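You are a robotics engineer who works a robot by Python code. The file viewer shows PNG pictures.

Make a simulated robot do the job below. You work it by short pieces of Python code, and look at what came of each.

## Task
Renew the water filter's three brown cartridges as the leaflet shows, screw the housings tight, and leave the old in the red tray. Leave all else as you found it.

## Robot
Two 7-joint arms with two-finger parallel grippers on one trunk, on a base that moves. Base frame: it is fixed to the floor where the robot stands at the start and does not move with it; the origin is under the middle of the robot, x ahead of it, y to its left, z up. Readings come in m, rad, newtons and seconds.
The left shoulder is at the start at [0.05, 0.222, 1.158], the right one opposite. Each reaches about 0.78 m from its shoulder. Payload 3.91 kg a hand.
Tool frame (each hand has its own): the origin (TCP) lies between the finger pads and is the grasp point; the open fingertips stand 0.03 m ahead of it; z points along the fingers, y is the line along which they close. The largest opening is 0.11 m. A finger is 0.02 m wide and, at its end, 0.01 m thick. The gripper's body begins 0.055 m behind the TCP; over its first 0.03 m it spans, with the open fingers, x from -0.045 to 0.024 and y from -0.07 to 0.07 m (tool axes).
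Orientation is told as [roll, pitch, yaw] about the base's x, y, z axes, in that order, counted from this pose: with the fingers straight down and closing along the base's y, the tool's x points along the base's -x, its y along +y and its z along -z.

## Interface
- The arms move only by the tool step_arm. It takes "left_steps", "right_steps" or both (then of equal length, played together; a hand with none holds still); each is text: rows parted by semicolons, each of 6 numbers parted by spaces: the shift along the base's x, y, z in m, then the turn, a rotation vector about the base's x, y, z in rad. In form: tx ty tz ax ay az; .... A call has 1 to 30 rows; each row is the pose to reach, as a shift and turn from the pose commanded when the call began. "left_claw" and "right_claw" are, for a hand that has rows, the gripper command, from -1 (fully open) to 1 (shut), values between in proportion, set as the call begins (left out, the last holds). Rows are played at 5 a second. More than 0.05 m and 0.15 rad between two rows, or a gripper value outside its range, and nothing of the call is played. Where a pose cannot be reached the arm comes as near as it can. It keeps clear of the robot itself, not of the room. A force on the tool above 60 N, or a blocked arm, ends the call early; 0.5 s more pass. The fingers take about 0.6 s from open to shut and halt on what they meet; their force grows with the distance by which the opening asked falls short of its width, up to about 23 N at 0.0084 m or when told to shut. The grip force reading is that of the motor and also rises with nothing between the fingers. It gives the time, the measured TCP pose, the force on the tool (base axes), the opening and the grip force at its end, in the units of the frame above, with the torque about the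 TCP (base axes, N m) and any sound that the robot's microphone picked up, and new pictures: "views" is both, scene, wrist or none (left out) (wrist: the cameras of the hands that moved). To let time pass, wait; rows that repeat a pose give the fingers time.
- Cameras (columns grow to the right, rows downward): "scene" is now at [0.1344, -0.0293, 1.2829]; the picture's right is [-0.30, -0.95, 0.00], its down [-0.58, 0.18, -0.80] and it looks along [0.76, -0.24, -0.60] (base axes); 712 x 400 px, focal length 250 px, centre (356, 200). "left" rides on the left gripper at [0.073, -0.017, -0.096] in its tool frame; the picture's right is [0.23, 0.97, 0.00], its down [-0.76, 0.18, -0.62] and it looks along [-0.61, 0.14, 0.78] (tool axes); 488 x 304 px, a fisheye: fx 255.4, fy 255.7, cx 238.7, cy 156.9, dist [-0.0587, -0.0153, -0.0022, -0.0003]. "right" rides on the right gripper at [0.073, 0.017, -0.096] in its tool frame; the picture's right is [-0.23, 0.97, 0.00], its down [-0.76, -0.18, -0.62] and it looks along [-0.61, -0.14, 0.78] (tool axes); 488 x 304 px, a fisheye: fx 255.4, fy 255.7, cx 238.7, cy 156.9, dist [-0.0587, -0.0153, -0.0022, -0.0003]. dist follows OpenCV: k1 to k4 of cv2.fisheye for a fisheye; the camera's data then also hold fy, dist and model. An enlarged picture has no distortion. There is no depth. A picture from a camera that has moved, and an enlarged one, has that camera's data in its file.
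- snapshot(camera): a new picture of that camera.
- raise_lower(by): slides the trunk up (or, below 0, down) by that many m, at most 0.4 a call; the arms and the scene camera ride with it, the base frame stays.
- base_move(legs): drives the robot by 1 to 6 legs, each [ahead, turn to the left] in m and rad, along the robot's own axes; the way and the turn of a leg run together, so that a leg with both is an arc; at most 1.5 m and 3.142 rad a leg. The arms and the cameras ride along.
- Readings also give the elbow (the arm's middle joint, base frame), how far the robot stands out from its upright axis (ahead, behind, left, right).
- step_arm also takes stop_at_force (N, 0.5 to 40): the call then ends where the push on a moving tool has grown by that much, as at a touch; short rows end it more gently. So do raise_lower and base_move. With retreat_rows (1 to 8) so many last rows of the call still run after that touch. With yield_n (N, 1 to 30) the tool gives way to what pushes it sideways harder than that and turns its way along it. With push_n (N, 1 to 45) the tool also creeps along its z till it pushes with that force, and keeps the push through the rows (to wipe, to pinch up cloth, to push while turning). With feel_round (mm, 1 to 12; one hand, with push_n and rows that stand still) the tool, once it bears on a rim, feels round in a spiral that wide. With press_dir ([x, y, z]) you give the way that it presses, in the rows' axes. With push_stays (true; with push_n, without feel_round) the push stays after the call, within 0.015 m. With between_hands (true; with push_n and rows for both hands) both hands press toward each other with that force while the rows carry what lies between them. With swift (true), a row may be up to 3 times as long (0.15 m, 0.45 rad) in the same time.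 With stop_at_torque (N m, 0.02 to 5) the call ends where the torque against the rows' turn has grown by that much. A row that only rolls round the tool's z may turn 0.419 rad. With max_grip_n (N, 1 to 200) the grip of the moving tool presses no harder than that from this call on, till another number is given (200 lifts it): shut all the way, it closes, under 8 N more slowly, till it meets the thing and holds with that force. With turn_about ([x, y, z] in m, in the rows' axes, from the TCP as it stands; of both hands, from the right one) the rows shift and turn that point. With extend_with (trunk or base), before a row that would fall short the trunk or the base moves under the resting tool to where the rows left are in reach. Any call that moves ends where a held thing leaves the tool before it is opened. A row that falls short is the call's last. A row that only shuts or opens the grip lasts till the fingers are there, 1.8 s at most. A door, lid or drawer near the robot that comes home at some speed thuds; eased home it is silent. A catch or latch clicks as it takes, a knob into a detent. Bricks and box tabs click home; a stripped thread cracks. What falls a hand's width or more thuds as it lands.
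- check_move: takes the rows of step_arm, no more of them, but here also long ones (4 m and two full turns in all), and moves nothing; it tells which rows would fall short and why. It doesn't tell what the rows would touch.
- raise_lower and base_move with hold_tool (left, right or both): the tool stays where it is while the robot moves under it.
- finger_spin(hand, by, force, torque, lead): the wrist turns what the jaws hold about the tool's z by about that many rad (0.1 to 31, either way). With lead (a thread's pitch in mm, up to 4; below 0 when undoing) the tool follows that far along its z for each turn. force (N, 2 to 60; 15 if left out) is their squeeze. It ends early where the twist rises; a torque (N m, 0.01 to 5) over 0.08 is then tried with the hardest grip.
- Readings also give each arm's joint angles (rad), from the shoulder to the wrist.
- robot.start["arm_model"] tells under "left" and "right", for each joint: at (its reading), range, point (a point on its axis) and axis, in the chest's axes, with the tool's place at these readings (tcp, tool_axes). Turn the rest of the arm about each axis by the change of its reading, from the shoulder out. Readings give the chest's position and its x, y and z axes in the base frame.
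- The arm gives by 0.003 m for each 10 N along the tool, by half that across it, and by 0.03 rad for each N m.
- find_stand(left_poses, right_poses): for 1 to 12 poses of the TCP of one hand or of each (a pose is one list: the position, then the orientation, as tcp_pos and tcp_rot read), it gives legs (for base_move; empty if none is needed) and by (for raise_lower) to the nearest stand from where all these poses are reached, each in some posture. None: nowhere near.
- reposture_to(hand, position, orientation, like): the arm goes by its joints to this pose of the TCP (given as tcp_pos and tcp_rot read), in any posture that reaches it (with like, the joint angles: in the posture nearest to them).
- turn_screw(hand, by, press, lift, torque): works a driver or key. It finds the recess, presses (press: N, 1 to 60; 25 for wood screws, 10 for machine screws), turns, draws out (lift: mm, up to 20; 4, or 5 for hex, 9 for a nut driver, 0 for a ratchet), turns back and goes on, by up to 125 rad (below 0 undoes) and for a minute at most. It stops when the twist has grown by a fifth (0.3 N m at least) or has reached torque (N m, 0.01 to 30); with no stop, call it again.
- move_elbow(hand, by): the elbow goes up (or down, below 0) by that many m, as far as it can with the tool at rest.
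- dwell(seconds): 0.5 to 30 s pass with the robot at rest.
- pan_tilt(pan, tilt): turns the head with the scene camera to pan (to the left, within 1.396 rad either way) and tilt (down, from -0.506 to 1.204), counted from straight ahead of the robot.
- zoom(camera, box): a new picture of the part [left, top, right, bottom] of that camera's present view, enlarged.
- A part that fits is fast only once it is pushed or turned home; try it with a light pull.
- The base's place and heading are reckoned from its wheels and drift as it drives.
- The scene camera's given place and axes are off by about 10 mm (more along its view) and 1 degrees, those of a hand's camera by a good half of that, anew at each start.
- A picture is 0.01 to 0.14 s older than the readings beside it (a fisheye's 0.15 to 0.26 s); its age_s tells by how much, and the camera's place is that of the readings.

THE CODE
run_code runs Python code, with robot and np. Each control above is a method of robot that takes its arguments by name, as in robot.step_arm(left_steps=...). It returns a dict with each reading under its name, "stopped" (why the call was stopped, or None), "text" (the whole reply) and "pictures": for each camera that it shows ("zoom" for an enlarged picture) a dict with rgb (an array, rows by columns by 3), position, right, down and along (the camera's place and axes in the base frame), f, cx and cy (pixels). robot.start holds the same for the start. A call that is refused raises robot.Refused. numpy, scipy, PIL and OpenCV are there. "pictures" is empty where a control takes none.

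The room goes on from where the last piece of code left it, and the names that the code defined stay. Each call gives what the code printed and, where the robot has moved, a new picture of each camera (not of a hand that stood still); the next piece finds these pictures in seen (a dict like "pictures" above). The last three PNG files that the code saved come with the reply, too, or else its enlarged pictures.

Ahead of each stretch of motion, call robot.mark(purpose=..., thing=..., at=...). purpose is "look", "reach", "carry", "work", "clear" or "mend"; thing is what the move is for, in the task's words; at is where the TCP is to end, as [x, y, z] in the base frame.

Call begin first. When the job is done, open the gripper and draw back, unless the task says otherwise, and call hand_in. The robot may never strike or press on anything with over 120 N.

Request:
begin()

```text
The code runs in /workdir/runs/start0.
time: 0.0
left_tcp_pos: [0.3994, -0.0475, 1.1382]
left_tcp_rot: [-0.001, -0.001, 0.001]
left_force: [0.7, -0.7, 0.1]
left_wrist_torque: [-0.02, 0.0, 0.0]
left_finger_gap: 0.1101
left_finger_force: 0.0
left_joint angles: [1.808, 0.047, -1.288, 1.396, 1.765, -1.895, 1.414]
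left_elbow: [0.3401, 0.2175, 1.2324]
right_tcp_pos: [0.3194, -0.2915, 1.1722]
right_tcp_rot: [0.0, -0.001, 0.0]
right_force: [0.3, 0.3, -0.3]
right_wrist_torque: [-0.03, 0.02, 0.0]
right_finger_gap: 0.11
right_finger_force: 0.0
right_joint angles: [-0.14, 2.161, 0.593, 2.019, -0.866, 1.642, -2.443]
right_elbow: [0.0916, -0.4633, 1.3302]
trunk travel left (down, up): [-0.4, 0.082]
robot x, y, heading: [0.0024, -0.002, -0.007]
stands out: [0.445, 0.293, 0.293, 0.538]
chest position: [0.0007, 0.0002, 1.1583]
chest axes: [[1.0, 0.0, 0.0], [0.0, 1.0, 0.0], [0.0, 0.0, 1.0]]
head pan, tilt: [-0.302, 0.649]
at 0 s; pictures: scene, right, left
```

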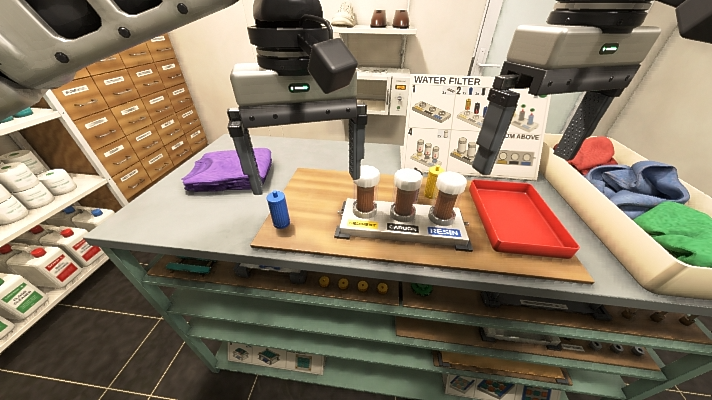

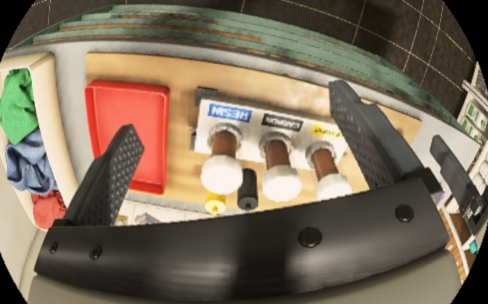

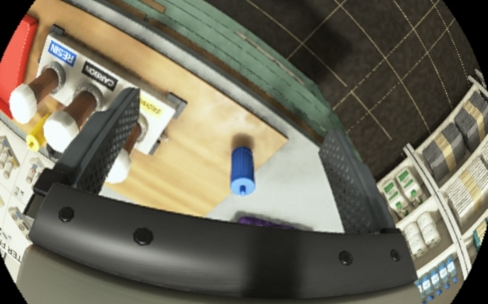

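```python
from PIL import Image
import cv2, json
def save(p,name):
    Image.fromarray(np.asarray(p['rgb']).astype(np.uint8)).save(name)
print(robot.start.keys())
z=robot.zoom(camera='scene',box=[395,65,555,185])
print(z.keys()); print(z['text'])
save(z['pictures']['zoom'],'z1.png')
z2=robot.zoom(camera='scene',box=[325,150,485,260])
save(z2['pictures']['zoom'],'z2.png')
print({k:v for k,v in z2['pictures']['zoom'].items() if k!='rgb'}, z2['pictures']['zoom']['rgb'].shape)
print(robot.start['arm_model'])
```

```text
dict_keys(['stopped', 'text', 'time', 'left_tcp_pos', 'left_tcp_rot', 'left_force', 'left_wrist_torque', 'left_finger_gap', 'left_finger_force', 'left_joint angles', 'left_elbow', 'right_tcp_pos', 'right_tcp_rot', 'right_force', 'right_wrist_torque', 'right_finger_gap', 'right_finger_force', 'right_joint angles', 'right_elbow', 'trunk travel left (down, up)', 'robot x, y, heading', 'stands out', 'chest position', 'chest axes', 'head pan, tilt', 'pictures', 'arm_model'])
dict_keys(['stopped', 'text', '3.33 times; it has an f, cx and cy of its own', 'pictures'])
3.33 times; it has an f, cx and cy of its own
{'position': array([ 0.1344, -0.0293,  1.2829]), 'right': array([-0.2966, -0.955 ,  0.    ]), 'down': array([-0.5772,  0.1792, -0.7967]), 'along': array([ 0.7608, -0.2363, -0.6044]), 'f': 907.6, 'cx': 177.8, 'cy': 181.8, 'age_s': 0.034} (400, 712, 3)
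{'left': {'at': [1.80799, 0.04747, -1.28858, 1.39574, 1.76435, -1.8949, 1.41389], 'range': [[-1.15192, 2.96706], [-0.40143, 2.56563], [-2.56563, 2.56563], [0.03491, 2.51327], [-2.86234, 2.86234], [-2.00713, 2.00713], [-3.00197, 3.00197]], 'point': [[0.05, 0.1578, 0.0], [0.05, 0.2222, 0.0], [0.1367, 0.2265, 0.0209], [0.3385, 0.2172, 0.0755], [0.3714, 0.1352, 0.1084], [0.4005, -0.0482, 0.1707], [0.4004, -0.0482, 0.1157]], 'axis': [[0.0, -1.0, 0.0], [-0.2349, 0.0, 0.972], [-0.9709, -0.0475, -0.2346], [0.2385, -0.2781, -0.9305], [-0.1484, 0.9364, -0.3179], [-0.9877, -0.1564, 0.0003], [0.0004, -0.0005, 1.0]], 'slides': [False, False, False, False, False, False, False], 'tcp': [0.4004, -0.0481, -0.0193], 'tool_axes': [[-1.0, -0.0002, 0.0004], [-0.0002, 1.0, 0.0005], [-0.0004, 0.0005, -1.0]]}, 'right': {'at': [-0.13928, 2.16037, 0.59394, 2.02004, -0.86603, 1.64323, -2.44346], 'range': [[-1.15192, 2.96706], [-0.40143, 2.56563], [-2.56563, 2.56563], [0.03491, 2.51327], [-2.86234, 2.86234], [-2.00713, 2.00713], [-3.00197, 3.00197]], 'point': [[0.05, -0.1578, 0.0], [0.05, -0.2222, 0.0], [0.0569, -0.2965, 0.0492], [0.0907, -0.4634, 0.1708], [0.1702, -0.4166, 0.1903], [0.3198, -0.291, 0.2045], [0.3198, -0.291, 0.1495]], 'axis': [[0.0, -1.0, 0.0], [-0.9903, 0.0, 0.1388], [0.0772, -0.8312, 0.5506], [-0.4586, 0.4607, 0.7599], [0.7639, 0.6412, 0.0723], [-0.6429, 0.7659, 0.0002], [-0.0001, 0.0002, -1.0]], 'slides': [False, False, False, False, False, False, False], 'tcp': [0.3197, -0.291, 0.0145], 'tool_axes': [[-1.0, -0.0002, 0.0001], [-0.0002, 1.0, 0.0002], [-0.0001, 0.0002, -1.0]]}}
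at 0 s; pictures: z1.png, z2.png
```

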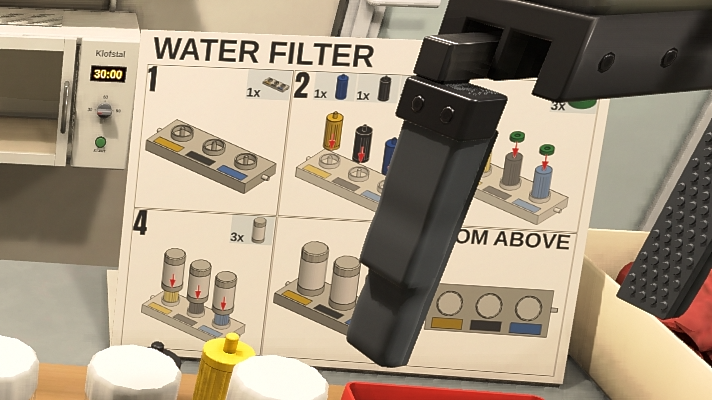

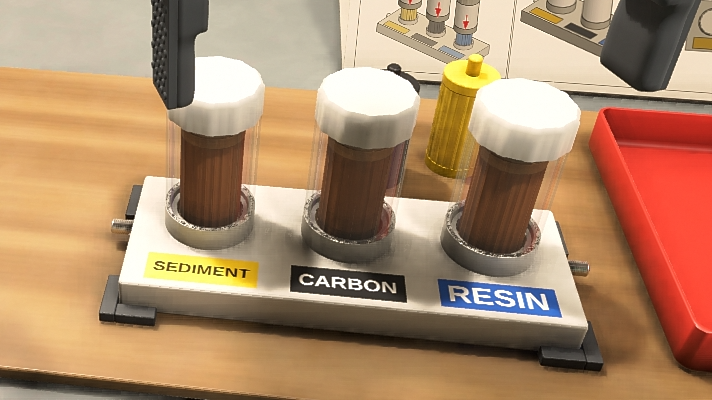

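```python
def zm(cam,box,name):
    z=robot.zoom(camera=cam,box=box); p=z['pictures']['zoom']; save(p,name); return p
a=zm('scene',[405,75,485,135],'z1.png')
b=zm('scene',[480,75,560,135],'z2.png')
c=zm('scene',[160,130,600,300],'z3.png')
```

```text
at 0 s; pictures: z1.png, z2.png, z3.png
```

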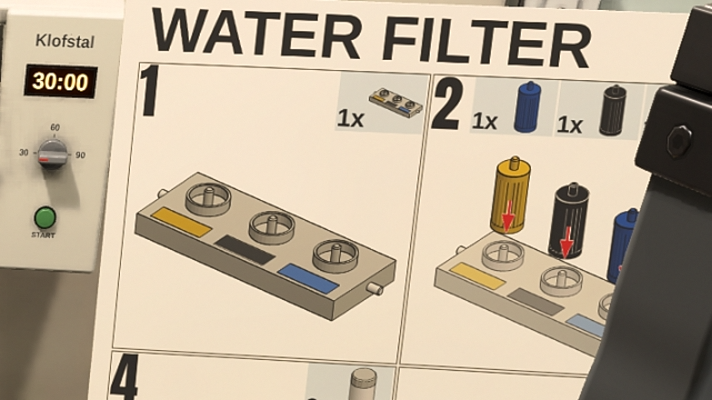

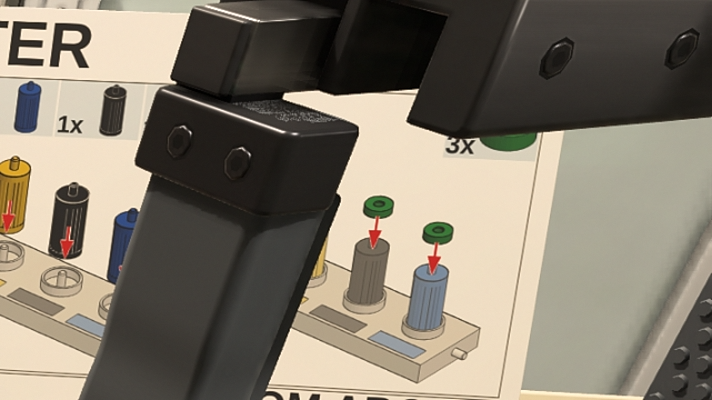

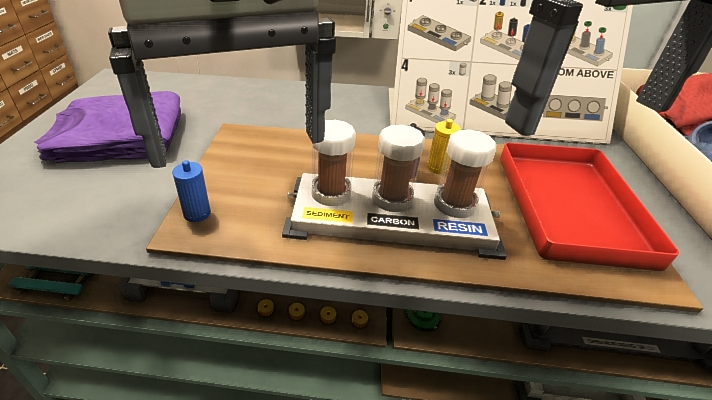

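```python
a=zm('right',[170,80,370,230],'z1.png')
b=zm('left',[0,20,200,200],'z2.png')
c=zm('left',[170,110,330,230],'z3.png')
for k,p in robot.start['pictures'].items(): print(k,{kk:v for kk,v in p.items() if kk!='rgb'})
```

```text
scene {'position': array([ 0.1344, -0.0293,  1.2829]), 'right': array([-0.2966, -0.955 ,  0.    ]), 'down': array([-0.5772,  0.1792, -0.7967]), 'along': array([ 0.7608, -0.2363, -0.6044]), 'f': 249.6, 'cx': 356.0, 'cy': 200.0, 'age_s': 0.034}
right {'position': array([ 0.2485, -0.2754,  1.2686]), 'right': array([2.261e-01, 9.741e-01, 1.000e-04]), 'down': array([ 0.7628, -0.1772,  0.6219]), 'along': array([ 0.6058, -0.1406, -0.7831]), 'f': 255.4, 'cx': 238.7, 'cy': 156.9, 'fy': 255.7, 'dist': array([-0.0587, -0.0153, -0.0022, -0.0003]), 'model': 'fisheye', 'age_s': 0.188}
left {'position': array([ 0.3281, -0.066 ,  1.2338]), 'right': array([-2.271e-01,  9.739e-01, -4.000e-04]), 'down': array([0.761 , 0.1778, 0.624 ]), 'along': array([ 0.6076,  0.1414, -0.7815]), 'f': 255.4, 'cx': 238.7, 'cy': 156.9, 'fy': 255.7, 'dist': array([-0.0587, -0.0153, -0.0022, -0.0003]), 'model': 'fisheye', 'age_s': 0.252}
at 0 s; pictures: z1.png, z2.png, z3.png
```

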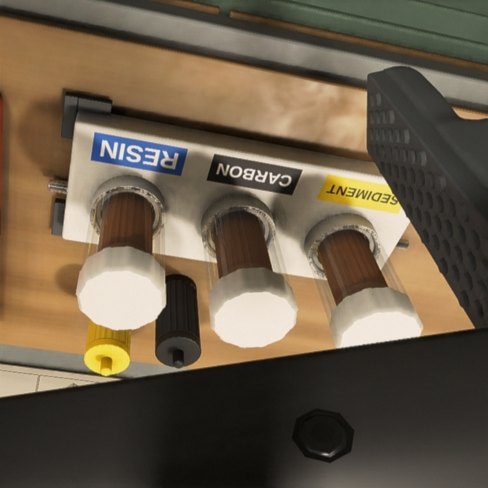

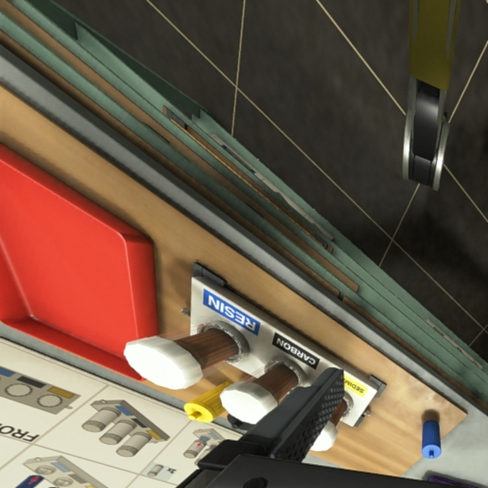

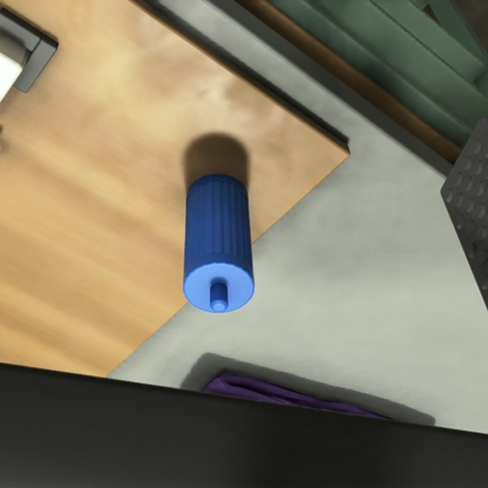

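```python
from scipy.spatial.transform import Rotation as Rot
from scipy.optimize import least_squares
def ray(p,u,v):
    x=(u-p['cx'])/p['f']; y=(v-p['cy'])/p.get('fy',p['f'])
    if p.get('model')=='fisheye':
        rd=np.hypot(x,y); k=p['dist']; th=rd
        for _ in range(30):
            f=th*(1+k[0]*th**2+k[1]*th**4+k[2]*th**6+k[3]*th**8)-rd
            df=1+3*k[0]*th**2+5*k[1]*th**4+7*k[2]*th**6+9*k[3]*th**8
            th-=f/df
        s=np.sin(th)/max(rd,1e-9); d=np.array([x*s,y*s,np.cos(th)])
    else: d=np.array([x,y,1.0])
    w=d[0]*np.array(p['right'])+d[1]*np.array(p['down'])+d[2]*np.array(p['along'])
    return np.array(p['position'],float), w/np.linalg.norm(w)
def proj(p,X):
    X=np.atleast_2d(X)-np.array(p['position'])
    x=X@np.array(p['right']); y=X@np.array(p['down']); z=X@np.array(p['along'])
    if p.get('model')=='fisheye':
        r=np.hypot(x,y); th=np.arctan2(r,z); k=p['dist']
        rd=th*(1+k[0]*th**2+k[1]*th**4+k[2]*th**6+k[3]*th**8)
        return np.stack([p['cx']+p['f']*rd*x/r, p['cy']+p['fy']*rd*y/r],1)
    return np.stack([p['cx']+p['f']*x/z,p['cy']+p.get('fy',p['f'])*y/z],1)
def onz(p,u,v,z):
    o,d=ray(p,u,v); return o+d*(z-o[2])/d[2]
def tri(obs):
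    A=np.zeros((3,3)); b=np.zeros(3); rs=[]
    for p,u,v in obs:
        o,d=ray(p,u,v); M=np.eye(3)-np.outer(d,d); A+=M; b+=M@o; rs.append((o,M))
    X=np.linalg.solve(A,b)
    return X,[float(np.linalg.norm(M@(X-o))) for o,M in rs]
np.set_printoptions(precision=4,suppress=True)
R0z=a; L0z=b; L0b=c
S0=zm('scene',[335,155,475,255],'z1.png')
S0b=zm('scene',[240,170,340,255],'z2.png')
R0=zm('right',[190,85,350,220],'z3.png')
for p in (S0,S0b,R0,R0z,L0z,L0b): print({k:v for k,v in p.items() if k!='rgb'},p['rgb'].shape)
```

```text
{'position': array([ 0.1344, -0.0293,  1.2829]), 'right': array([-0.2966, -0.955 ,  0.    ]), 'down': array([-0.5772,  0.1792, -0.7967]), 'along': array([ 0.7608, -0.2363, -0.6044]), 'f': 998.3, 'cx': 160.0, 'cy': 180.0, 'age_s': 0.034} (400, 712, 3)
{'position': array([ 0.1344, -0.0293,  1.2829]), 'right': array([-0.2966, -0.955 ,  0.    ]), 'down': array([-0.5772,  0.1792, -0.7967]), 'along': array([ 0.7608, -0.2363, -0.6044]), 'f': 1174.5, 'cx': 666.6, 'cy': 141.2, 'age_s': 0.034} (400, 712, 3)
{'position': array([ 0.2485, -0.2754,  1.2686]), 'right': array([0.2261, 0.9741, 0.0001]), 'down': array([ 0.7628, -0.1772,  0.6219]), 'along': array([ 0.6058, -0.1406, -0.7831]), 'f': 707.0, 'cx': 141.1, 'cy': 258.2, 'age_s': 0.188} (488, 488, 3)
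{'position': array([ 0.2485, -0.2754,  1.2686]), 'right': array([0.2261, 0.9741, 0.0001]), 'down': array([ 0.7628, -0.1772,  0.6219]), 'along': array([ 0.6058, -0.1406, -0.7831]), 'f': 547.2, 'cx': 157.5, 'cy': 249.0, 'age_s': 0.188} (488, 488, 3)
{'position': array([ 0.3281, -0.066 ,  1.2338]), 'right': array([-0.2271,  0.9739, -0.0004]), 'down': array([0.761 , 0.1778, 0.624 ]), 'along': array([ 0.6076,  0.1414, -0.7815]), 'f': 199.6, 'cx': 428.0, 'cy': 428.0, 'age_s': 0.252} (488, 488, 3)
{'position': array([ 0.3281, -0.066 ,  1.2338]), 'right': array([-0.2271,  0.9739, -0.0004]), 'down': array([0.761 , 0.1778, 0.624 ]), 'along': array([ 0.6076,  0.1414, -0.7815]), 'f': 719.8, 'cx': 206.5, 'cy': 201.8, 'age_s': 0.252} (488, 488, 3)
at 0 s; pictures: z1.png, z2.png, z3.png
```

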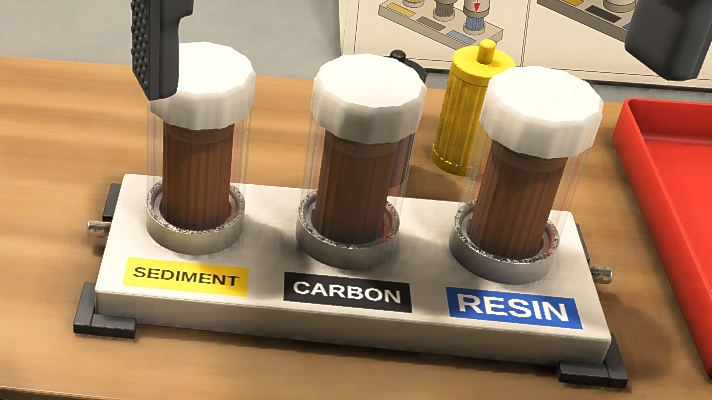

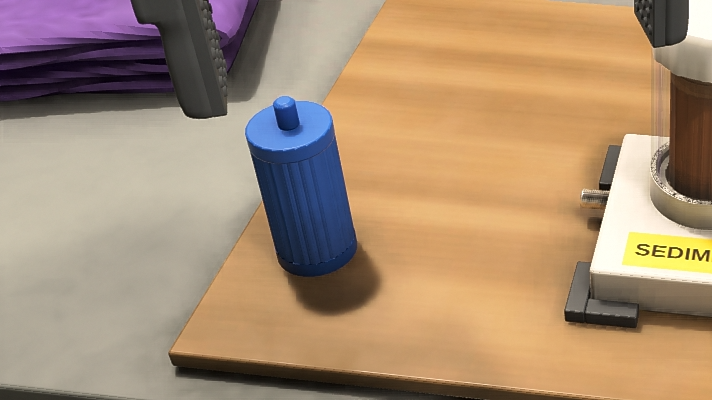

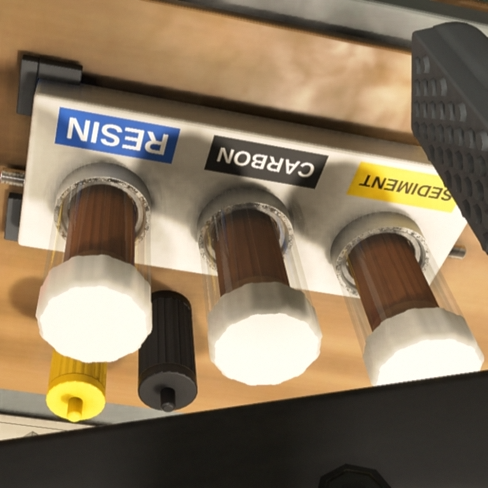

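```python
pts={
'cap_res':[(S0,542,94),(R0,94,323),(L0z,152,360)],
'cap_car':[(S0,369,80),(R0,265,349),(L0z,243,404)],
'cap_sed':[(S0,202,66),(R0,425,373)],
'yel_tip':[(S0,488,43),(R0,75,415)],
'blk_tip':[(S0,398,53),(R0,168,407)],
'blue_tip':[(S0b,284,100),(L0b,219,306)],
'res_lab_fl':[(S0,446,314),(R0,180,129),(L0z,259,321)],
'res_lab_fr':[(S0,583,329),(R0,60,107),(L0z,203,288)],
'res_lab_bl':[(S0,448,288),(R0,172,164)],
'res_lab_br':[(S0,574,300),(R0,55,143)],
'car_lab_fl':[(S0,284,299),(R0,328,155)],
'car_lab_fr':[(S0,412,312),(R0,214,135)],
'sed_lab_fr':[(S0,248,297),(R0,361,161)],
'board_corner':[(S0b,170,353),(L0b,350,152)],
}
for k,o in pts.items():
    X,r=tri(o); print(k,X,np.round(r,4))
```

```text
cap_res [ 0.4828 -0.3494  1.0107] [0.0087 0.0046 0.0058]
cap_car [ 0.5232 -0.27    1.0093] [0.0064 0.0027 0.0044]
cap_sed [ 0.5682 -0.1887  1.0063] [0.0027 0.0027]
yel_tip [ 0.6179 -0.4063  0.9567] [0.0034 0.0034]
blk_tip [ 0.6215 -0.342   0.9585] [0.0031 0.0031]
blue_tip [0.5914 0.0041 0.9809] [0.0028 0.0028]
res_lab_fl [ 0.447  -0.2939  0.9036] [0.0085 0.0049 0.0038]
res_lab_fr [ 0.4195 -0.3586  0.901 ] [0.0069 0.0046 0.0026]
res_lab_bl [ 0.4744 -0.3063  0.8948] [0.0037 0.0037]
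res_lab_br [ 0.4476 -0.3723  0.8905] [0.0049 0.0049]
car_lab_fl [ 0.4881 -0.2129  0.8989] [0.0047 0.0047]
car_lab_fr [ 0.4613 -0.2774  0.8955] [0.0049 0.0049]
sed_lab_fr [ 0.4956 -0.1942  0.8996] [0.004 0.004]
board_corner [0.5422 0.0722 0.8903] [0.0035 0.0035]
at 0 s; pictures: none, as the robot has not moved
```

```python
S_full=robot.snapshot(camera='scene')['pictures']['scene']
Sw=zm('scene',[230,120,620,320],'z0.png')
def ortho(p,z,xr,yr,res=0.001,name='o.png',grid=0.05):
    xs=np.arange(xr[1],xr[0],-res); ys=np.arange(yr[1],yr[0],-res)
    X,Y=np.meshgrid(xs,ys,indexing='ij')
    uv=proj(p,np.stack([X.ravel(),Y.ravel(),np.full(X.size,z)],1)).reshape(X.shape+(2,)).astype(np.float32)
    im=cv2.remap(np.ascontiguousarray(p['rgb']).astype(np.uint8),uv[...,0],uv[...,1],cv2.INTER_CUBIC)
    if grid:
        for gx in np.arange(np.ceil(xr[0]/grid)*grid,xr[1],grid):
            r=int(round((xr[1]-gx)/res)); cv2.line(im,(0,r),(im.shape[1],r),(0,255,255),1); cv2.putText(im,'%.3f'%gx,(2,r-2),0,0.35,(0,0,0),1)
        for gy in np.arange(np.ceil(yr[0]/grid)*grid,yr[1],grid):
            c=int(round((yr[1]-gy)/res)); cv2.line(im,(c,0),(c,im.shape[0]),(0,255,255),1); cv2.putText(im,'%.3f'%gy,(c+2,10),0,0.35,(0,0,0),1)
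    if name: Image.fromarray(im).save(name)
    return im
ortho(Sw,0.88,(0.15,0.85),(-0.8,0.2),name='o.png')
try:
    w=zm('left',[0,0,488,200],'z1.png'); print({k:v for k,v in w.items() if k!='rgb'})
except Exception as e: print(e)
cur=np.array(robot.start['right_tcp_pos'])
for nm,t in dict(yel=[0.618,-0.406,0.95],blk=[0.62,-0.342,0.95],blue=[0.59,0.004,0.95],sed=[0.568,-0.189,1.12],res=[0.483,-0.349,1.12]).items():
    d=np.array(t)-cur
    print(nm,robot.check_move(right_steps='%f %f %f 0 0 0'%tuple(d))['text'])
print(robot.find_stand(right_poses=[[0.618,-0.406,0.95,0,0,0],[0.62,-0.342,1.08,0,0,0],[0.59,0.004,0.95,0,0,0],[0.568,-0.189,1.12,0,0,0],[0.45,-0.55,0.95,0,0,0]])['text'])
```

```text
{'position': array([ 0.3281, -0.066 ,  1.2338]), 'right': array([-0.2271,  0.9739, -0.0004]), 'down': array([0.761 , 0.1778, 0.624 ]), 'along': array([ 0.6076,  0.1414, -0.7815]), 'f': 113.8, 'cx': 243.8, 'cy': 243.8, 'age_s': 0.252}
yel right hand would fall short: row 1 (row 1: joint 1, 7 at its end (1 is at the shoulder); short by 0.078 m and 0.0 rad; no clear posture reaches the last pose from here; it does with the base 0.1 m ahead and 0.0 to the left; it does with the tool turned by [0.0, -0.524, 0.0] rad about the base axes; with extend_with the robot looks for a place from which the rows are in reach)
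blk right hand would fall short: row 1 (row 1: joint 1, 2 at its end (1 is at the shoulder); short by 0.064 m and 0.0 rad; another posture of the arm reaches the last pose; with extend_with the robot looks for a place from which the rows are in reach)
blue right hand would fall short: row 1 (row 1: joint 1, 2 at its end (1 is at the shoulder); short by 0.218 m and 0.0 rad; no clear posture reaches the last pose from here; it does with the base 0.3 m ahead and 0.0 to the left; it does with the tool turned by [0.192, -0.192, 0.0] rad about the base axes; with extend_with the robot looks for a place from which the rows are in reach)
sed right hand would fall short: row 1 (row 1: joint 1, 2 at its end (1 is at the shoulder); short by 0.05 m and 0.0 rad; another posture of the arm reaches the last pose; with extend_with the robot looks for a place from which the rows are in reach)
res every row is in reach
legs: [[0.075, 0.0], [0.0, 0.262]]
by: 0.0
at 0 s; pictures: scene, z0.png, o.png, z1.png
```

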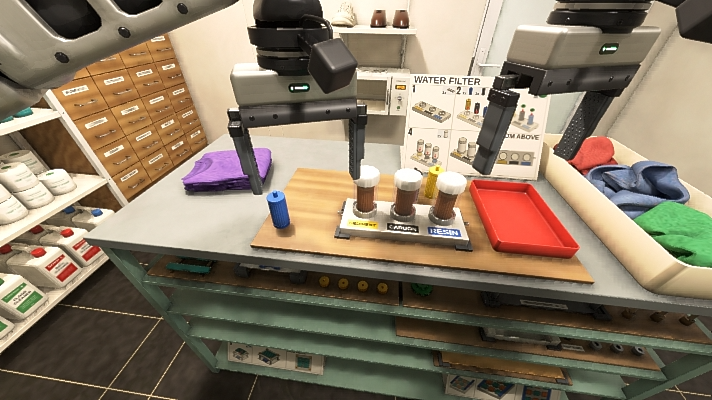

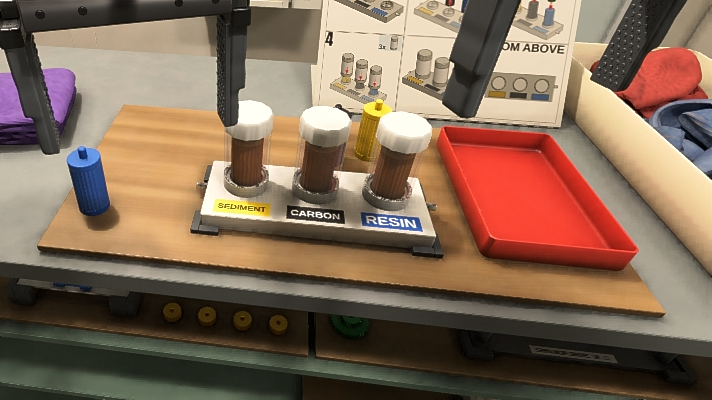

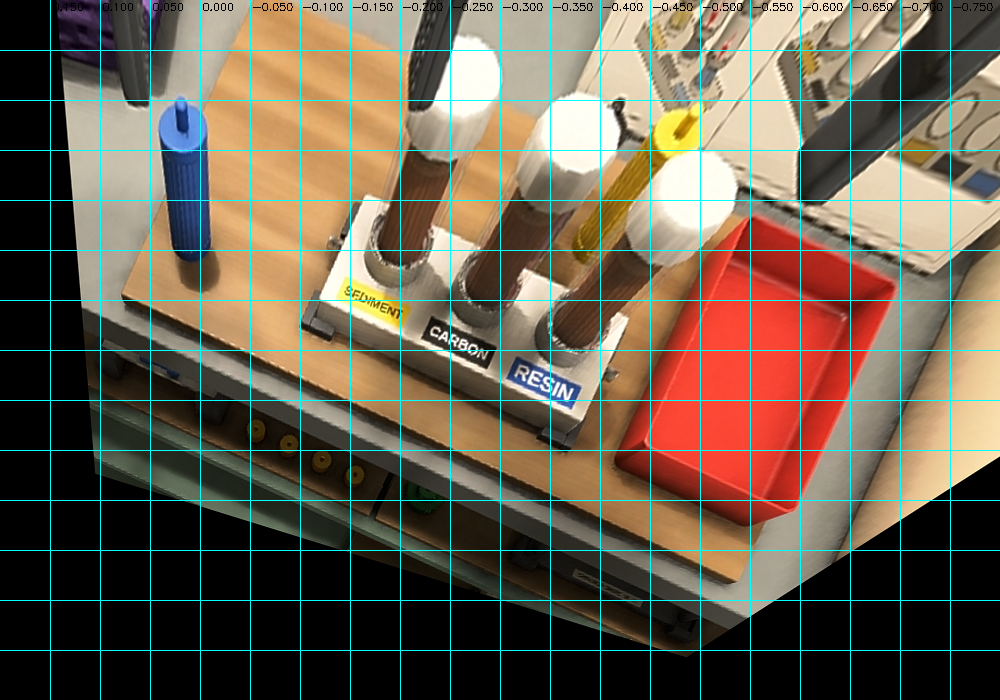

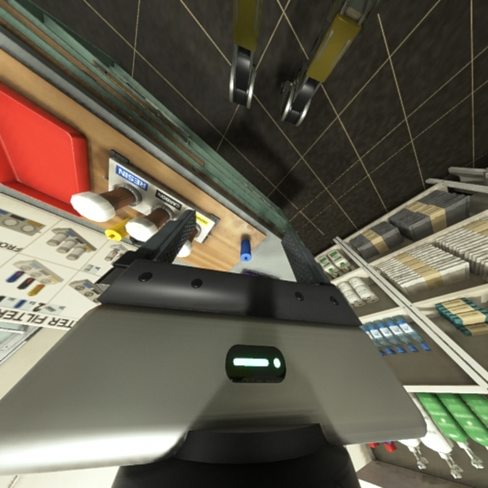

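```python
AM=robot.start['arm_model']
def fk(h,q,full=False):
    m=AM[h]; R=np.eye(3); p=np.zeros(3); pts=[]; axs=[]
    for i in range(7):
        a=np.array(m['axis'][i]); a=a/np.linalg.norm(a); c=np.array(m['point'][i])
        pts.append(R@c+p); axs.append(R@a)
        Ri=Rot.from_rotvec(a*(q[i]-m['at'][i])).as_matrix()
        p=R@(c-Ri@c)+p; R=R@Ri
    T=R@np.array(m['tcp'])+p; Rt=R@np.array(m['tool_axes']).T
    return (T,Rt,np.array(pts),np.array(axs)) if full else (T,Rt)
R0m=np.diag([-1.,1,-1])
def Rtool(rpy): return Rot.from_euler('xyz',rpy).as_matrix()@R0m
def ik(h,P,Rt,q0,w=0.002):
    lo,hi=np.array(AM[h]['range']).T
    def f(q):
        T,R=fk(h,q)
        return np.r_[T-P,0.3*Rot.from_matrix(R@Rt.T).as_rotvec(),w*(q-q0)]
    s=least_squares(f,np.clip(q0,lo+0.051,hi-0.051),bounds=(lo+0.05,hi-0.05))
    return s.x,np.linalg.norm(s.fun[:6])
qL=np.array(AM['left']['at']); qR=np.array(AM['right']['at'])
# bench coordinates (n ahead, t left)
def test(n0,t0,zc,qRn,qLn):
    for h,q0,L in (('right',qRn,dict(res=(.585,-.112),car=(.588,-.023),sed=(.595,.069),yel=(.732,-.107),blk=(.708,-.047),tray1=(.58,-.27),tray3=(.72,-.29),blue=(.534,.254),pk=(.62,.2))),('left',qLn,dict(res=(.585,-.112),sed=(.595,.069),blue=(.534,.254),pk=(.73,.2),pk2=(.73,.1)))):
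        for k,(n,t) in L.items():
            for z in (0.95,1.12):
                q,e=ik(h,np.array([n-n0,t-t0,z-zc]),Rtool([0,0,0]),q0)
                print(h,k,z,np.round(q,2),round(e,4),np.round(fk(h,q,True)[2][3]+[n0,t0,zc],2))
test(0.19,0,1.235,np.array([1.3,0.8,1.2,1.4,-1.3,1.5,-1.4]),np.array([1.3,0.8,-1.2,1.4,1.3,-1.5,1.4]))
```

```text
right res 0.95 [ 0.76  0.46 -0.9   1.89 -2.22  1.95 -2.09] 0.0 [ 0.44 -0.34  1.04]
right res 1.12 [ 1.41  0.56 -1.12  1.91 -1.58  1.96 -1.82] 0.0 [ 0.5  -0.37  1.2 ]
right car 0.95 [ 0.86  0.22 -1.05  1.72 -2.25  1.93 -1.96] 0.0 [ 0.47 -0.27  1.05]
right car 1.12 [ 1.43  0.27 -1.16  1.74 -1.65  1.96 -1.72] 0.0 [ 0.53 -0.28  1.2 ]
right sed 0.95 [ 0.95 -0.05 -1.13  1.43 -2.28  1.86 -1.92] 0.0 [ 0.49 -0.19  1.07]
right sed 1.12 [ 1.44 -0.04 -1.17  1.45 -1.76  1.96 -1.72] 0.0 [ 0.54 -0.19  1.21]
right yel 0.95 [ 1.    0.19 -0.83  1.14 -2.35  1.8  -2.5 ] 0.0 [ 0.5  -0.26  1.09]
right yel 1.12 [ 1.44  0.27 -1.05  1.17 -1.9   1.96 -2.35] 0.0001 [ 0.53 -0.29  1.21]
right blk 0.95 [ 1.    0.1  -0.9   1.18 -2.35  1.81 -2.36] 0.0 [ 0.5  -0.24  1.08]
right blk 1.12 [ 1.44  0.17 -1.08  1.2  -1.88  1.96 -2.2 ] 0.0 [ 0.54 -0.25  1.21]
right tray1 0.95 [ 0.51  0.83 -0.55  1.97 -2.13  1.88 -2.44] 0.0 [ 0.36 -0.44  1.06]
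right tray1 1.12 [ 1.3   1.04 -0.97  1.99 -1.55  1.96 -2.22] 0.0001 [ 0.4  -0.47  1.2 ]
right tray3 0.95 [ 0.88  0.56 -0.64  1.28 -2.29  1.82 -2.8 ] 0.0 [ 0.45 -0.37  1.08]
right tray3 1.12 [ 1.4   0.71 -1.02  1.3  -1.83  1.96 -2.64] 0.0001 [ 0.48 -0.4   1.21]
right blue 0.95 [ 1.25 -0.35 -1.57  1.18 -1.9   1.46 -1.6 ] 0.0576 [ 0.5  -0.1   1.15]
right blue 1.12 [ 1.82 -0.35 -1.57  1.2  -1.33  1.47 -1.59] 0.0571 [ 0.5 -0.1  1.3]
right pk 0.95 [ 1.32 -0.35 -1.57  0.91 -1.81  1.45 -1.87] 0.0296 [ 0.5  -0.1   1.17]
right pk 1.12 [ 1.76 -0.35 -1.57  0.92 -1.39  1.58 -1.86] 0.0282 [ 0.51 -0.1   1.29]
left res 0.95 [ 1.23 -0.11 -1.49  1.3   1.21 -1.6   1.4 ] 0.0 [0.52 0.17 1.14]
left res 1.12 [ 1.55 -0.14 -1.29  1.33  1.49 -1.84  1.45] 0.0 [0.53 0.16 1.24]
left sed 0.95 [ 1.2   0.47 -1.44  1.79  1.24 -1.6   1.29] 0.0 [0.5  0.34 1.14]
left sed 1.12 [ 1.51  0.44 -1.25  1.81  1.58 -1.87  1.36] 0.0 [0.52 0.33 1.22]
left blue 0.95 [ 1.1   1.15 -1.39  2.16  1.27 -1.47  1.01] 0.0 [0.37 0.49 1.17]
left blue 1.12 [ 1.41  1.13 -1.1   2.19  1.71 -1.87  1.06] 0.0 [0.38 0.48 1.22]
left pk 0.95 [ 1.26  0.55 -1.36  1.24  1.31 -1.53  0.67] 0.0 [0.49 0.36 1.16]
left pk 1.12 [ 1.53  0.55 -1.24  1.26  1.44 -1.86  0.69] 0.0 [0.5  0.36 1.23]
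left pk2 0.95 [ 1.28  0.31 -1.39  1.15  1.28 -1.54  0.81] 0.0 [0.52 0.3  1.16]
left pk2 1.12 [ 1.55  0.31 -1.26  1.17  1.43 -1.84  0.84] 0.0 [0.53 0.29 1.24]
at 0 s; pictures: none, as the robot has not moved
```

```python
qRn=np.array([1.2,0.6,-1.35,1.7,-1.3,1.6,-1.3])
TG=dict(res=(.483,-.349),car=(.523,-.27),sed=(.568,-.189),yel=(.618,-.406),blk=(.62,-.342),blue=(.591,.004),tray1=(.42,-.50),tray3=(.53,-.56),pk1=(.70,-.17),pk2=(.69,-.08),pk3=(.61,-.08))
for x0,zc in ((0.16,1.158),(0.17,1.235)):
    print('---',x0,zc)
    for k,(x,y) in TG.items():
        for z in (0.95,1.14):
            q,e=ik('right',np.array([x-x0,y,z-zc]),Rtool([0,0,-0.43]),qRn)
            print(k,z,np.round(q,2),round(e,4),np.round(fk('right',q,True)[2][3]+[x0,0,zc],2))
q,e=ik('left',np.array([0.47-0.17,0.28,1.10-1.235]),Rtool([0,-0.45,-1.75]),qL); print(q,e,fk('left',q,True)[2][3], Rtool([0,-0.45,-1.75])@np.array([-0.61,0.14,0.78]))
```

```text
--- 0.16 1.158
res 0.95 [ 1.24  1.5  -1.3   2.2  -1.62  1.54 -2.02] 0.0 [ 0.25 -0.52  1.15]
res 1.14 [ 2.37  1.35 -1.84  2.01 -1.18  1.96 -1.99] 0.0001 [ 0.27 -0.51  1.21]
car 0.95 [ 1.29  1.18 -1.31  2.14 -1.66  1.62 -1.77] 0.0 [ 0.34 -0.49  1.13]
car 1.14 [ 1.92  1.08 -1.38  1.96 -1.21  1.96 -1.75] 0.0 [ 0.36 -0.48  1.22]
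sed 0.95 [ 1.36  0.85 -1.38  1.96 -1.68  1.65 -1.63] 0.0 [ 0.42 -0.43  1.12]
sed 1.14 [ 1.81  0.77 -1.29  1.79 -1.29  1.96 -1.62] 0.0 [ 0.43 -0.42  1.22]
yel 0.95 [ 1.35  1.17 -1.34  1.54 -1.66  1.6  -2.35] 0.0 [ 0.34 -0.49  1.13]
yel 1.14 [ 1.96  1.06 -1.55  1.37 -1.45  1.96 -2.38] 0.0 [ 0.36 -0.47  1.22]
blk 0.95 [ 1.36  1.08 -1.35  1.65 -1.67  1.61 -2.16] 0.0 [ 0.36 -0.48  1.13]
blk 1.14 [ 1.9   0.98 -1.47  1.47 -1.41  1.96 -2.18] 0.0 [ 0.38 -0.46  1.22]
blue 0.95 [ 1.46  0.23 -1.49  1.57 -1.68  1.62 -1.38] 0.0 [ 0.5  -0.27  1.13]
blue 1.14 [ 1.8   0.16 -1.3   1.39 -1.39  1.91 -1.42] 0.0 [ 0.5  -0.25  1.23]
tray1 0.95 [ 1.26  1.91 -1.41  2.01 -1.53  1.41 -2.61] 0.0 [ 0.14 -0.51  1.19]
tray1 1.14 [ 0.98  1.87 -0.54  1.83 -1.27  1.96 -2.6 ] 0.0001 [ 0.15 -0.51  1.22]
tray3 0.95 [ 1.26  1.52 -1.3   1.45 -1.58  1.53 -2.79] 0.0 [ 0.24 -0.52  1.15]
tray3 1.14 [ 2.52  1.34 -2.15  1.26 -1.49  1.96 -2.83] 0.0001 [ 0.27 -0.51  1.22]
pk1 0.95 [ 1.48  0.52 -1.47  1.28 -1.66  1.6  -1.96] 0.0 [ 0.48 -0.35  1.13]
pk1 1.14 [ 1.81  0.42 -1.37  1.09 -1.51  1.93 -2.02] 0.0 [ 0.48 -0.33  1.23]
pk2 0.95 [ 1.49  0.32 -1.5   1.23 -1.66  1.59 -1.8 ] 0.0 [ 0.5  -0.3   1.14]
pk2 1.14 [ 1.82  0.22 -1.37  1.03 -1.49  1.91 -1.87] 0.0 [ 0.49 -0.27  1.23]
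pk3 0.95 [ 1.44  0.47 -1.46  1.66 -1.68  1.63 -1.53] 0.0 [ 0.48 -0.34  1.12]
pk3 1.14 [ 1.77  0.39 -1.28  1.49 -1.4   1.95 -1.55] 0.0 [ 0.49 -0.32  1.22]
--- 0.17 1.235
res 0.95 [ 1.1   1.49 -1.44  2.18 -1.8   1.32 -1.99] 0.0 [ 0.26 -0.52  1.22]
res 1.14 [ 1.45  1.48 -1.08  2.18 -1.36  1.88 -1.98] 0.0 [ 0.27 -0.52  1.24]
car 0.95 [ 1.16  1.18 -1.44  2.12 -1.84  1.44 -1.76] 0.0 [ 0.34 -0.49  1.18]
car 1.14 [ 1.49  1.15 -1.12  2.12 -1.4   1.91 -1.72] 0.0 [ 0.36 -0.49  1.23]
sed 0.95 [ 1.24  0.86 -1.49  1.95 -1.84  1.49 -1.62] 0.0 [ 0.42 -0.43  1.17]
sed 1.14 [ 1.56  0.83 -1.22  1.95 -1.45  1.89 -1.57] 0.0 [ 0.44 -0.43  1.24]
yel 0.95 [ 1.22  1.17 -1.41  1.54 -1.7   1.4  -2.35] 0.0 [ 0.35 -0.49  1.19]
yel 1.14 [ 1.55  1.16 -1.23  1.54 -1.59  1.89 -2.34] 0.0 [ 0.36 -0.49  1.24]
blk 0.95 [ 1.23  1.09 -1.43  1.64 -1.74  1.42 -2.15] 0.0 [ 0.37 -0.48  1.19]
blk 1.14 [ 1.55  1.07 -1.23  1.64 -1.56  1.89 -2.14] 0.0 [ 0.38 -0.47  1.24]
blue 0.95 [ 1.33  0.23 -1.58  1.56 -1.81  1.5  -1.37] 0.0 [ 0.51 -0.27  1.16]
blue 1.14 [ 1.65  0.21 -1.36  1.56 -1.49  1.8  -1.35] 0.0 [ 0.51 -0.27  1.26]
tray1 0.95 [ 1.11  1.86 -1.56  1.98 -1.62  1.13 -2.59] 0.0 [ 0.16 -0.51  1.27]
tray1 1.14 [ 1.47  1.9  -1.17  1.98 -1.42  1.84 -2.6 ] 0.0 [ 0.14 -0.51  1.25]
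tray3 0.95 [ 1.12  1.51 -1.41  1.43 -1.56  1.28 -2.79] 0.0 [ 0.26 -0.52  1.22]
tray3 1.14 [ 1.46  1.5  -1.14  1.43 -1.63  1.9  -2.79] 0.0 [ 0.26 -0.52  1.24]
pk1 0.95 [ 1.35  0.53 -1.53  1.29 -1.73  1.45 -1.94] 0.0 [ 0.48 -0.35  1.18]
pk1 1.14 [ 1.66  0.52 -1.38  1.29 -1.56  1.81 -1.93] 0.0 [ 0.49 -0.35  1.26]
pk2 0.95 [ 1.37  0.32 -1.56  1.24 -1.74  1.46 -1.78] 0.0 [ 0.5  -0.3   1.18]
pk2 1.14 [ 1.67  0.31 -1.4   1.24 -1.55  1.79 -1.77] 0.0 [ 0.51 -0.29  1.27]
pk3 0.95 [ 1.31  0.47 -1.55  1.65 -1.81  1.5  -1.52] 0.0 [ 0.49 -0.34  1.17]
pk3 1.14 [ 1.63  0.45 -1.33  1.65 -1.5   1.83 -1.49] 0.0 [ 0.5  -0.33  1.26]
[ 1.5974  1.5517 -1.4609  2.2006  2.0512 -1.4721 -1.0945] 7.661311687405962e-05 [0.0754 0.5194 0.0029] [-0.0206 -0.8993 -0.437 ]
at 0 s; pictures: none, as the robot has not moved
```

```python
last=dict(robot.start)
def upd(r):
    for k,v in r.items():
        if k not in('pictures',): last[k]=v
    return r
def pose(h='right'):
    return np.array(last[h+'_tcp_pos'],float), Rtool(last[h+'_tcp_rot'])
def brief(r,h='right'):
    print('t',r.get('time'),'stop:',r.get('stopped'),'| pos',r.get(h+'_tcp_pos'),'rot',r.get(h+'_tcp_rot'),'F',r.get(h+'_force'),'T',r.get(h+'_wrist_torque'),'gap',r.get(h+'_finger_gap'),'gf',r.get(h+'_finger_force'),'q',r.get(h+'_joint angles'))
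robot.mark(purpose='reach',thing='water filter (stand within reach of it)',at=[0.49,-0.29,1.247])
r=upd(robot.raise_lower(by=0.075)); print(r['text'])
r=upd(robot.base_move(legs=[[0.17,0.0]])); print(r['text'])
```

```text
time: 1.5
left_tcp_pos: [0.4013, -0.0476, 1.2131]
left_tcp_rot: [0.001, -0.001, 0.001]
left_force: [0.4, 0.0, 0.1]
left_wrist_torque: [-0.01, 0.01, 0.01]
left_finger_gap: 0.1101
left_finger_force: 0.0
left_joint angles: [1.803, 0.047, -1.288, 1.398, 1.759, -1.895, 1.415]
left_elbow: [0.3401, 0.2164, 1.3086]
right_tcp_pos: [0.3198, -0.291, 1.2466]
right_tcp_rot: [0.0, 0.001, 0.0]
right_force: [-0.1, -0.3, -0.3]
right_wrist_torque: [0.02, 0.0, 0.03]
right_finger_gap: 0.11
right_finger_force: 0.1
right_joint angles: [-0.141, 2.157, 0.593, 2.025, -0.869, 1.641, -2.442]
right_elbow: [0.0917, -0.4634, 1.4038]
trunk travel left (down, up): [-0.475, 0.007]
robot x, y, heading: [0.0024, -0.002, -0.007]
stands out: [0.446, 0.293, 0.293, 0.539]
chest position: [-0.0004, 0.0, 1.2338]
chest axes: [[1.0, 0.0, -0.0002], [0.0, 1.0, 0.0001], [0.0002, -0.0001, 1.0]]
head pan, tilt: [-0.302, 0.649]
time: 3.2
left_tcp_pos: [0.5713, -0.0482, 1.2139]
left_tcp_rot: [-0.001, 0.001, -0.001]
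left_force: [-0.8, 0.8, -0.9]
left_wrist_torque: [-0.02, 0.03, -0.03]
left_finger_gap: 0.1101
left_finger_force: 0.1
left_joint angles: [1.803, 0.047, -1.286, 1.398, 1.761, -1.895, 1.415]
left_elbow: [0.5086, 0.2175, 1.3068]
right_tcp_pos: [0.491, -0.2909, 1.2483]
right_tcp_rot: [0.0, -0.001, -0.001]
right_force: [-0.3, 0.3, -0.8]
right_wrist_torque: [0.0, 0.04, 0.01]
right_finger_gap: 0.11
right_finger_force: 0.1
right_joint angles: [-0.141, 2.159, 0.595, 2.023, -0.869, 1.642, -2.442]
right_elbow: [0.2614, -0.4637, 1.4022]
trunk travel left (down, up): [-0.476, 0.006]
robot x, y, heading: [0.1713, 0.0042, -0.006]
stands out: [0.446, 0.293, 0.293, 0.538]
chest position: [0.1711, 0.0005, 1.2341]
chest axes: [[1.0, -0.0024, -0.0006], [0.0024, 1.0, 0.0], [0.0006, 0.0, 1.0]]
head pan, tilt: [-0.3, 0.649]
at 3 s; pictures: scene, right, left
```

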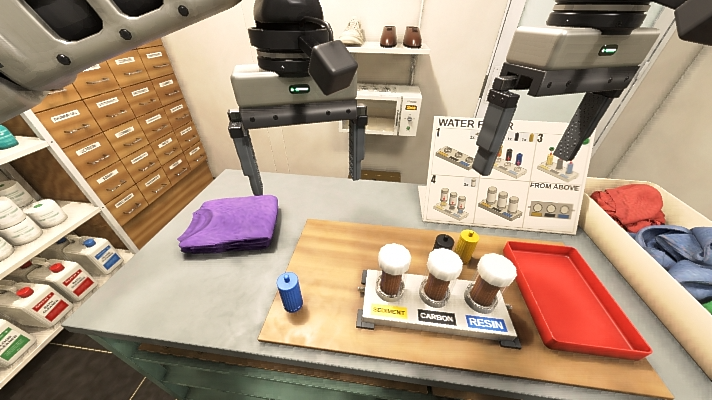

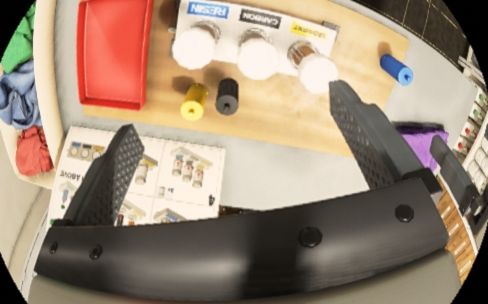

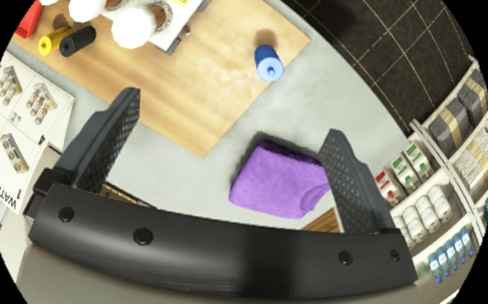

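```python
a=zm('scene',[420,110,600,235],'z1.png')
S1=zm('scene',[350,220,530,350],'z2.png')
R1=zm('right',[160,0,350,130],'z3.png')
for p in (S1,R1): print({k:v for k,v in p.items() if k!='rgb'})
```

```text
{'position': array([ 0.3058, -0.029 ,  1.3588]), 'right': array([-0.2988, -0.9543,  0.0002]), 'down': array([-0.5774,  0.1807, -0.7962]), 'along': array([ 0.7598, -0.238 , -0.605 ]), 'f': 767.9, 'cx': 97.5, 'cy': -61.5, 'age_s': 0.033}
{'position': array([ 0.4187, -0.2742,  1.3425]), 'right': array([ 0.2296,  0.9733, -0.0013]), 'down': array([ 0.7616, -0.1788,  0.623 ]), 'along': array([ 0.6061, -0.144 , -0.7822]), 'f': 504.8, 'cx': 194.9, 'cy': 476.7, 'age_s': 0.186}
at 3 s; pictures: z1.png, z2.png, z3.png
```

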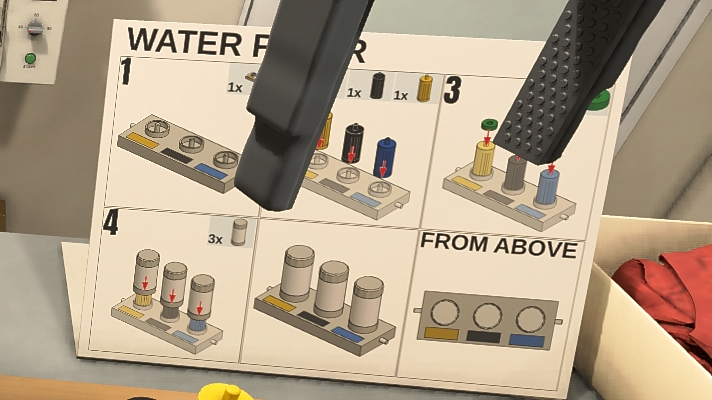

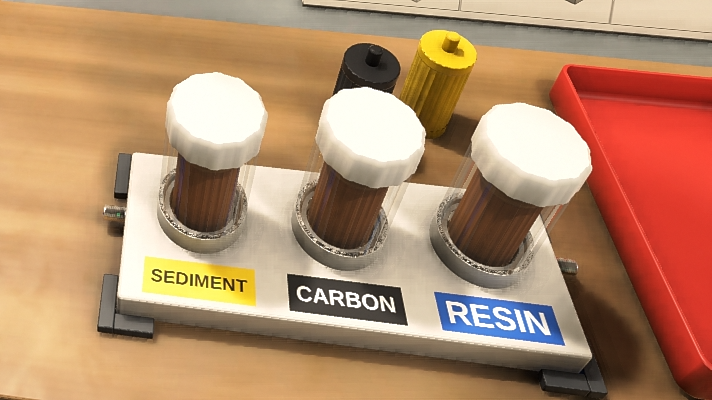

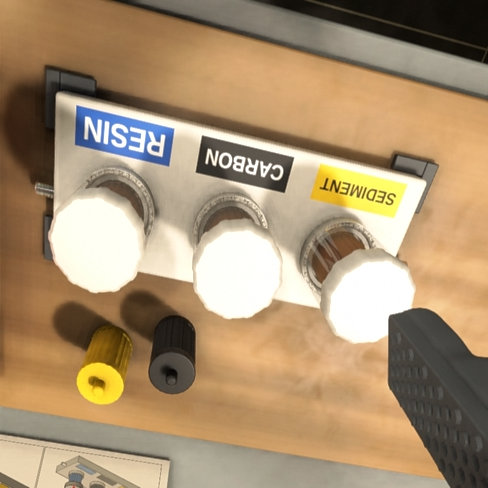

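```python
L1=zm('left',[20,0,320,130],'z0.png')
S1b=zm('scene',[250,255,340,335],'z0.png')
R1b=zm('right',[350,30,440,110],'z0.png')
S1w=zm('scene',[240,200,690,400],'z0.png')
from scipy.spatial.transform import Slerp
cmd={h:pose(h) for h in('left','right')}
cmd['right']=(np.array([0.4907,-0.2907,1.2478]),Rtool([0,0,0]))
def make_rows(P0,R0_,way,step=0.04,astep=0.12,blend=0.03,ease=True):
    # way: list of (pos,R); returns rows through rounded polyline
    Ps=[np.array(P0,float)]+[np.array(w[0],float) for w in way]; Rs=[R0_]+[w[1] for w in way]
    segs=[max(np.linalg.norm(Ps[i+1]-Ps[i]),Rot.from_matrix(Rs[i+1]@Rs[i].T).magnitude()*step/astep,1e-6) for i in range(len(way))]
    S=np.r_[0,np.cumsum(segs)]; sl=Slerp(S,Rot.from_matrix(np.array(Rs)))
    lin=lambda s: np.array([np.interp(s,S,[p[k] for p in Ps]) for k in range(3)])
    def at(s):
        for i in range(1,len(S)-1):
            b=min(blend,segs[i-1]/2,segs[i]/2)
            if abs(s-S[i])<b:
                u=(s-S[i]+b)/(2*b); return (1-u)**2*lin(S[i]-b)+2*u*(1-u)*Ps[i]+u*u*lin(S[i]+b)
        return lin(s)
    L=S[-1]; n=max(1,int(np.ceil(L/step)))
    if ease and L>0.02:
        n+=1; w=np.ones(n); w[0]=0.55; w[-1]=0.45
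        if n==2: w=np.array([.6,.4])
    else: w=np.ones(n)
    ss=np.clip(np.cumsum(w)/w.sum()*L,0,L)
    return [np.r_[at(s)-Ps[0],Rot.from_matrix(sl(s).as_matrix()@R0_.T).as_rotvec()] for s in ss]
def txt(rows): return '; '.join(' '.join('%.5f'%v for v in r) for r in rows)
def go(way,h='right',claw=None,step=0.04,astep=0.12,blend=0.03,check=False,ease=True,hold=0,**kw):
    rows=make_rows(*cmd[h],way,step,astep,blend,ease)
    rows+= [rows[-1]]*hold
    if check:
        t=robot.check_move(**{h+'_steps':txt(rows)})['text']; print(len(rows),t); return t
    a={h+'_steps':txt(rows)}; a.update(kw)
    if claw is not None: a[h+'_claw']=float(claw)
    r=upd(robot.step_arm(**a))
    if r['stopped'] or 'push_n' in kw or 'yield_n' in kw:
        cmd[h]=pose(h); print(r['text'])
    else:
        cmd[h]=(np.array(way[-1][0],float),way[-1][1]); brief(r,h)
        e=pose(h)[0]-cmd[h][0]; print('   err',e)
        if np.abs(e).max()>0.004: print(r['text'])
    return r
def claw_for(w): return float(np.clip(1-2*w/0.11,-1,1))
wayL=[([0.48,0.28,1.11],Rtool([0,-0.45,-1.70]))]
t=go(wayL,'left',check=True)
if 'every row' in t:
    robot.mark(purpose='clear',thing='left hand, out of the way of the work on the water filter',at=[0.48,0.28,1.11])
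    go(wayL,'left')
```

```text
16 every row is in reach
t 6.9 stop: None | pos [0.4797, 0.2818, 1.1096] rot [0.001, -0.451, -1.7] F [-0.1, 0.2, -0.2] T [0.02, -0.03, 0.02] gap 0.1101 gf 0.1 q [1.257, 1.536, -1.077, 2.178, 2.054, -1.492, -1.035]
   err [-0.0003  0.0018 -0.0004]
at 7 s; pictures: scene, left, z0.png
```

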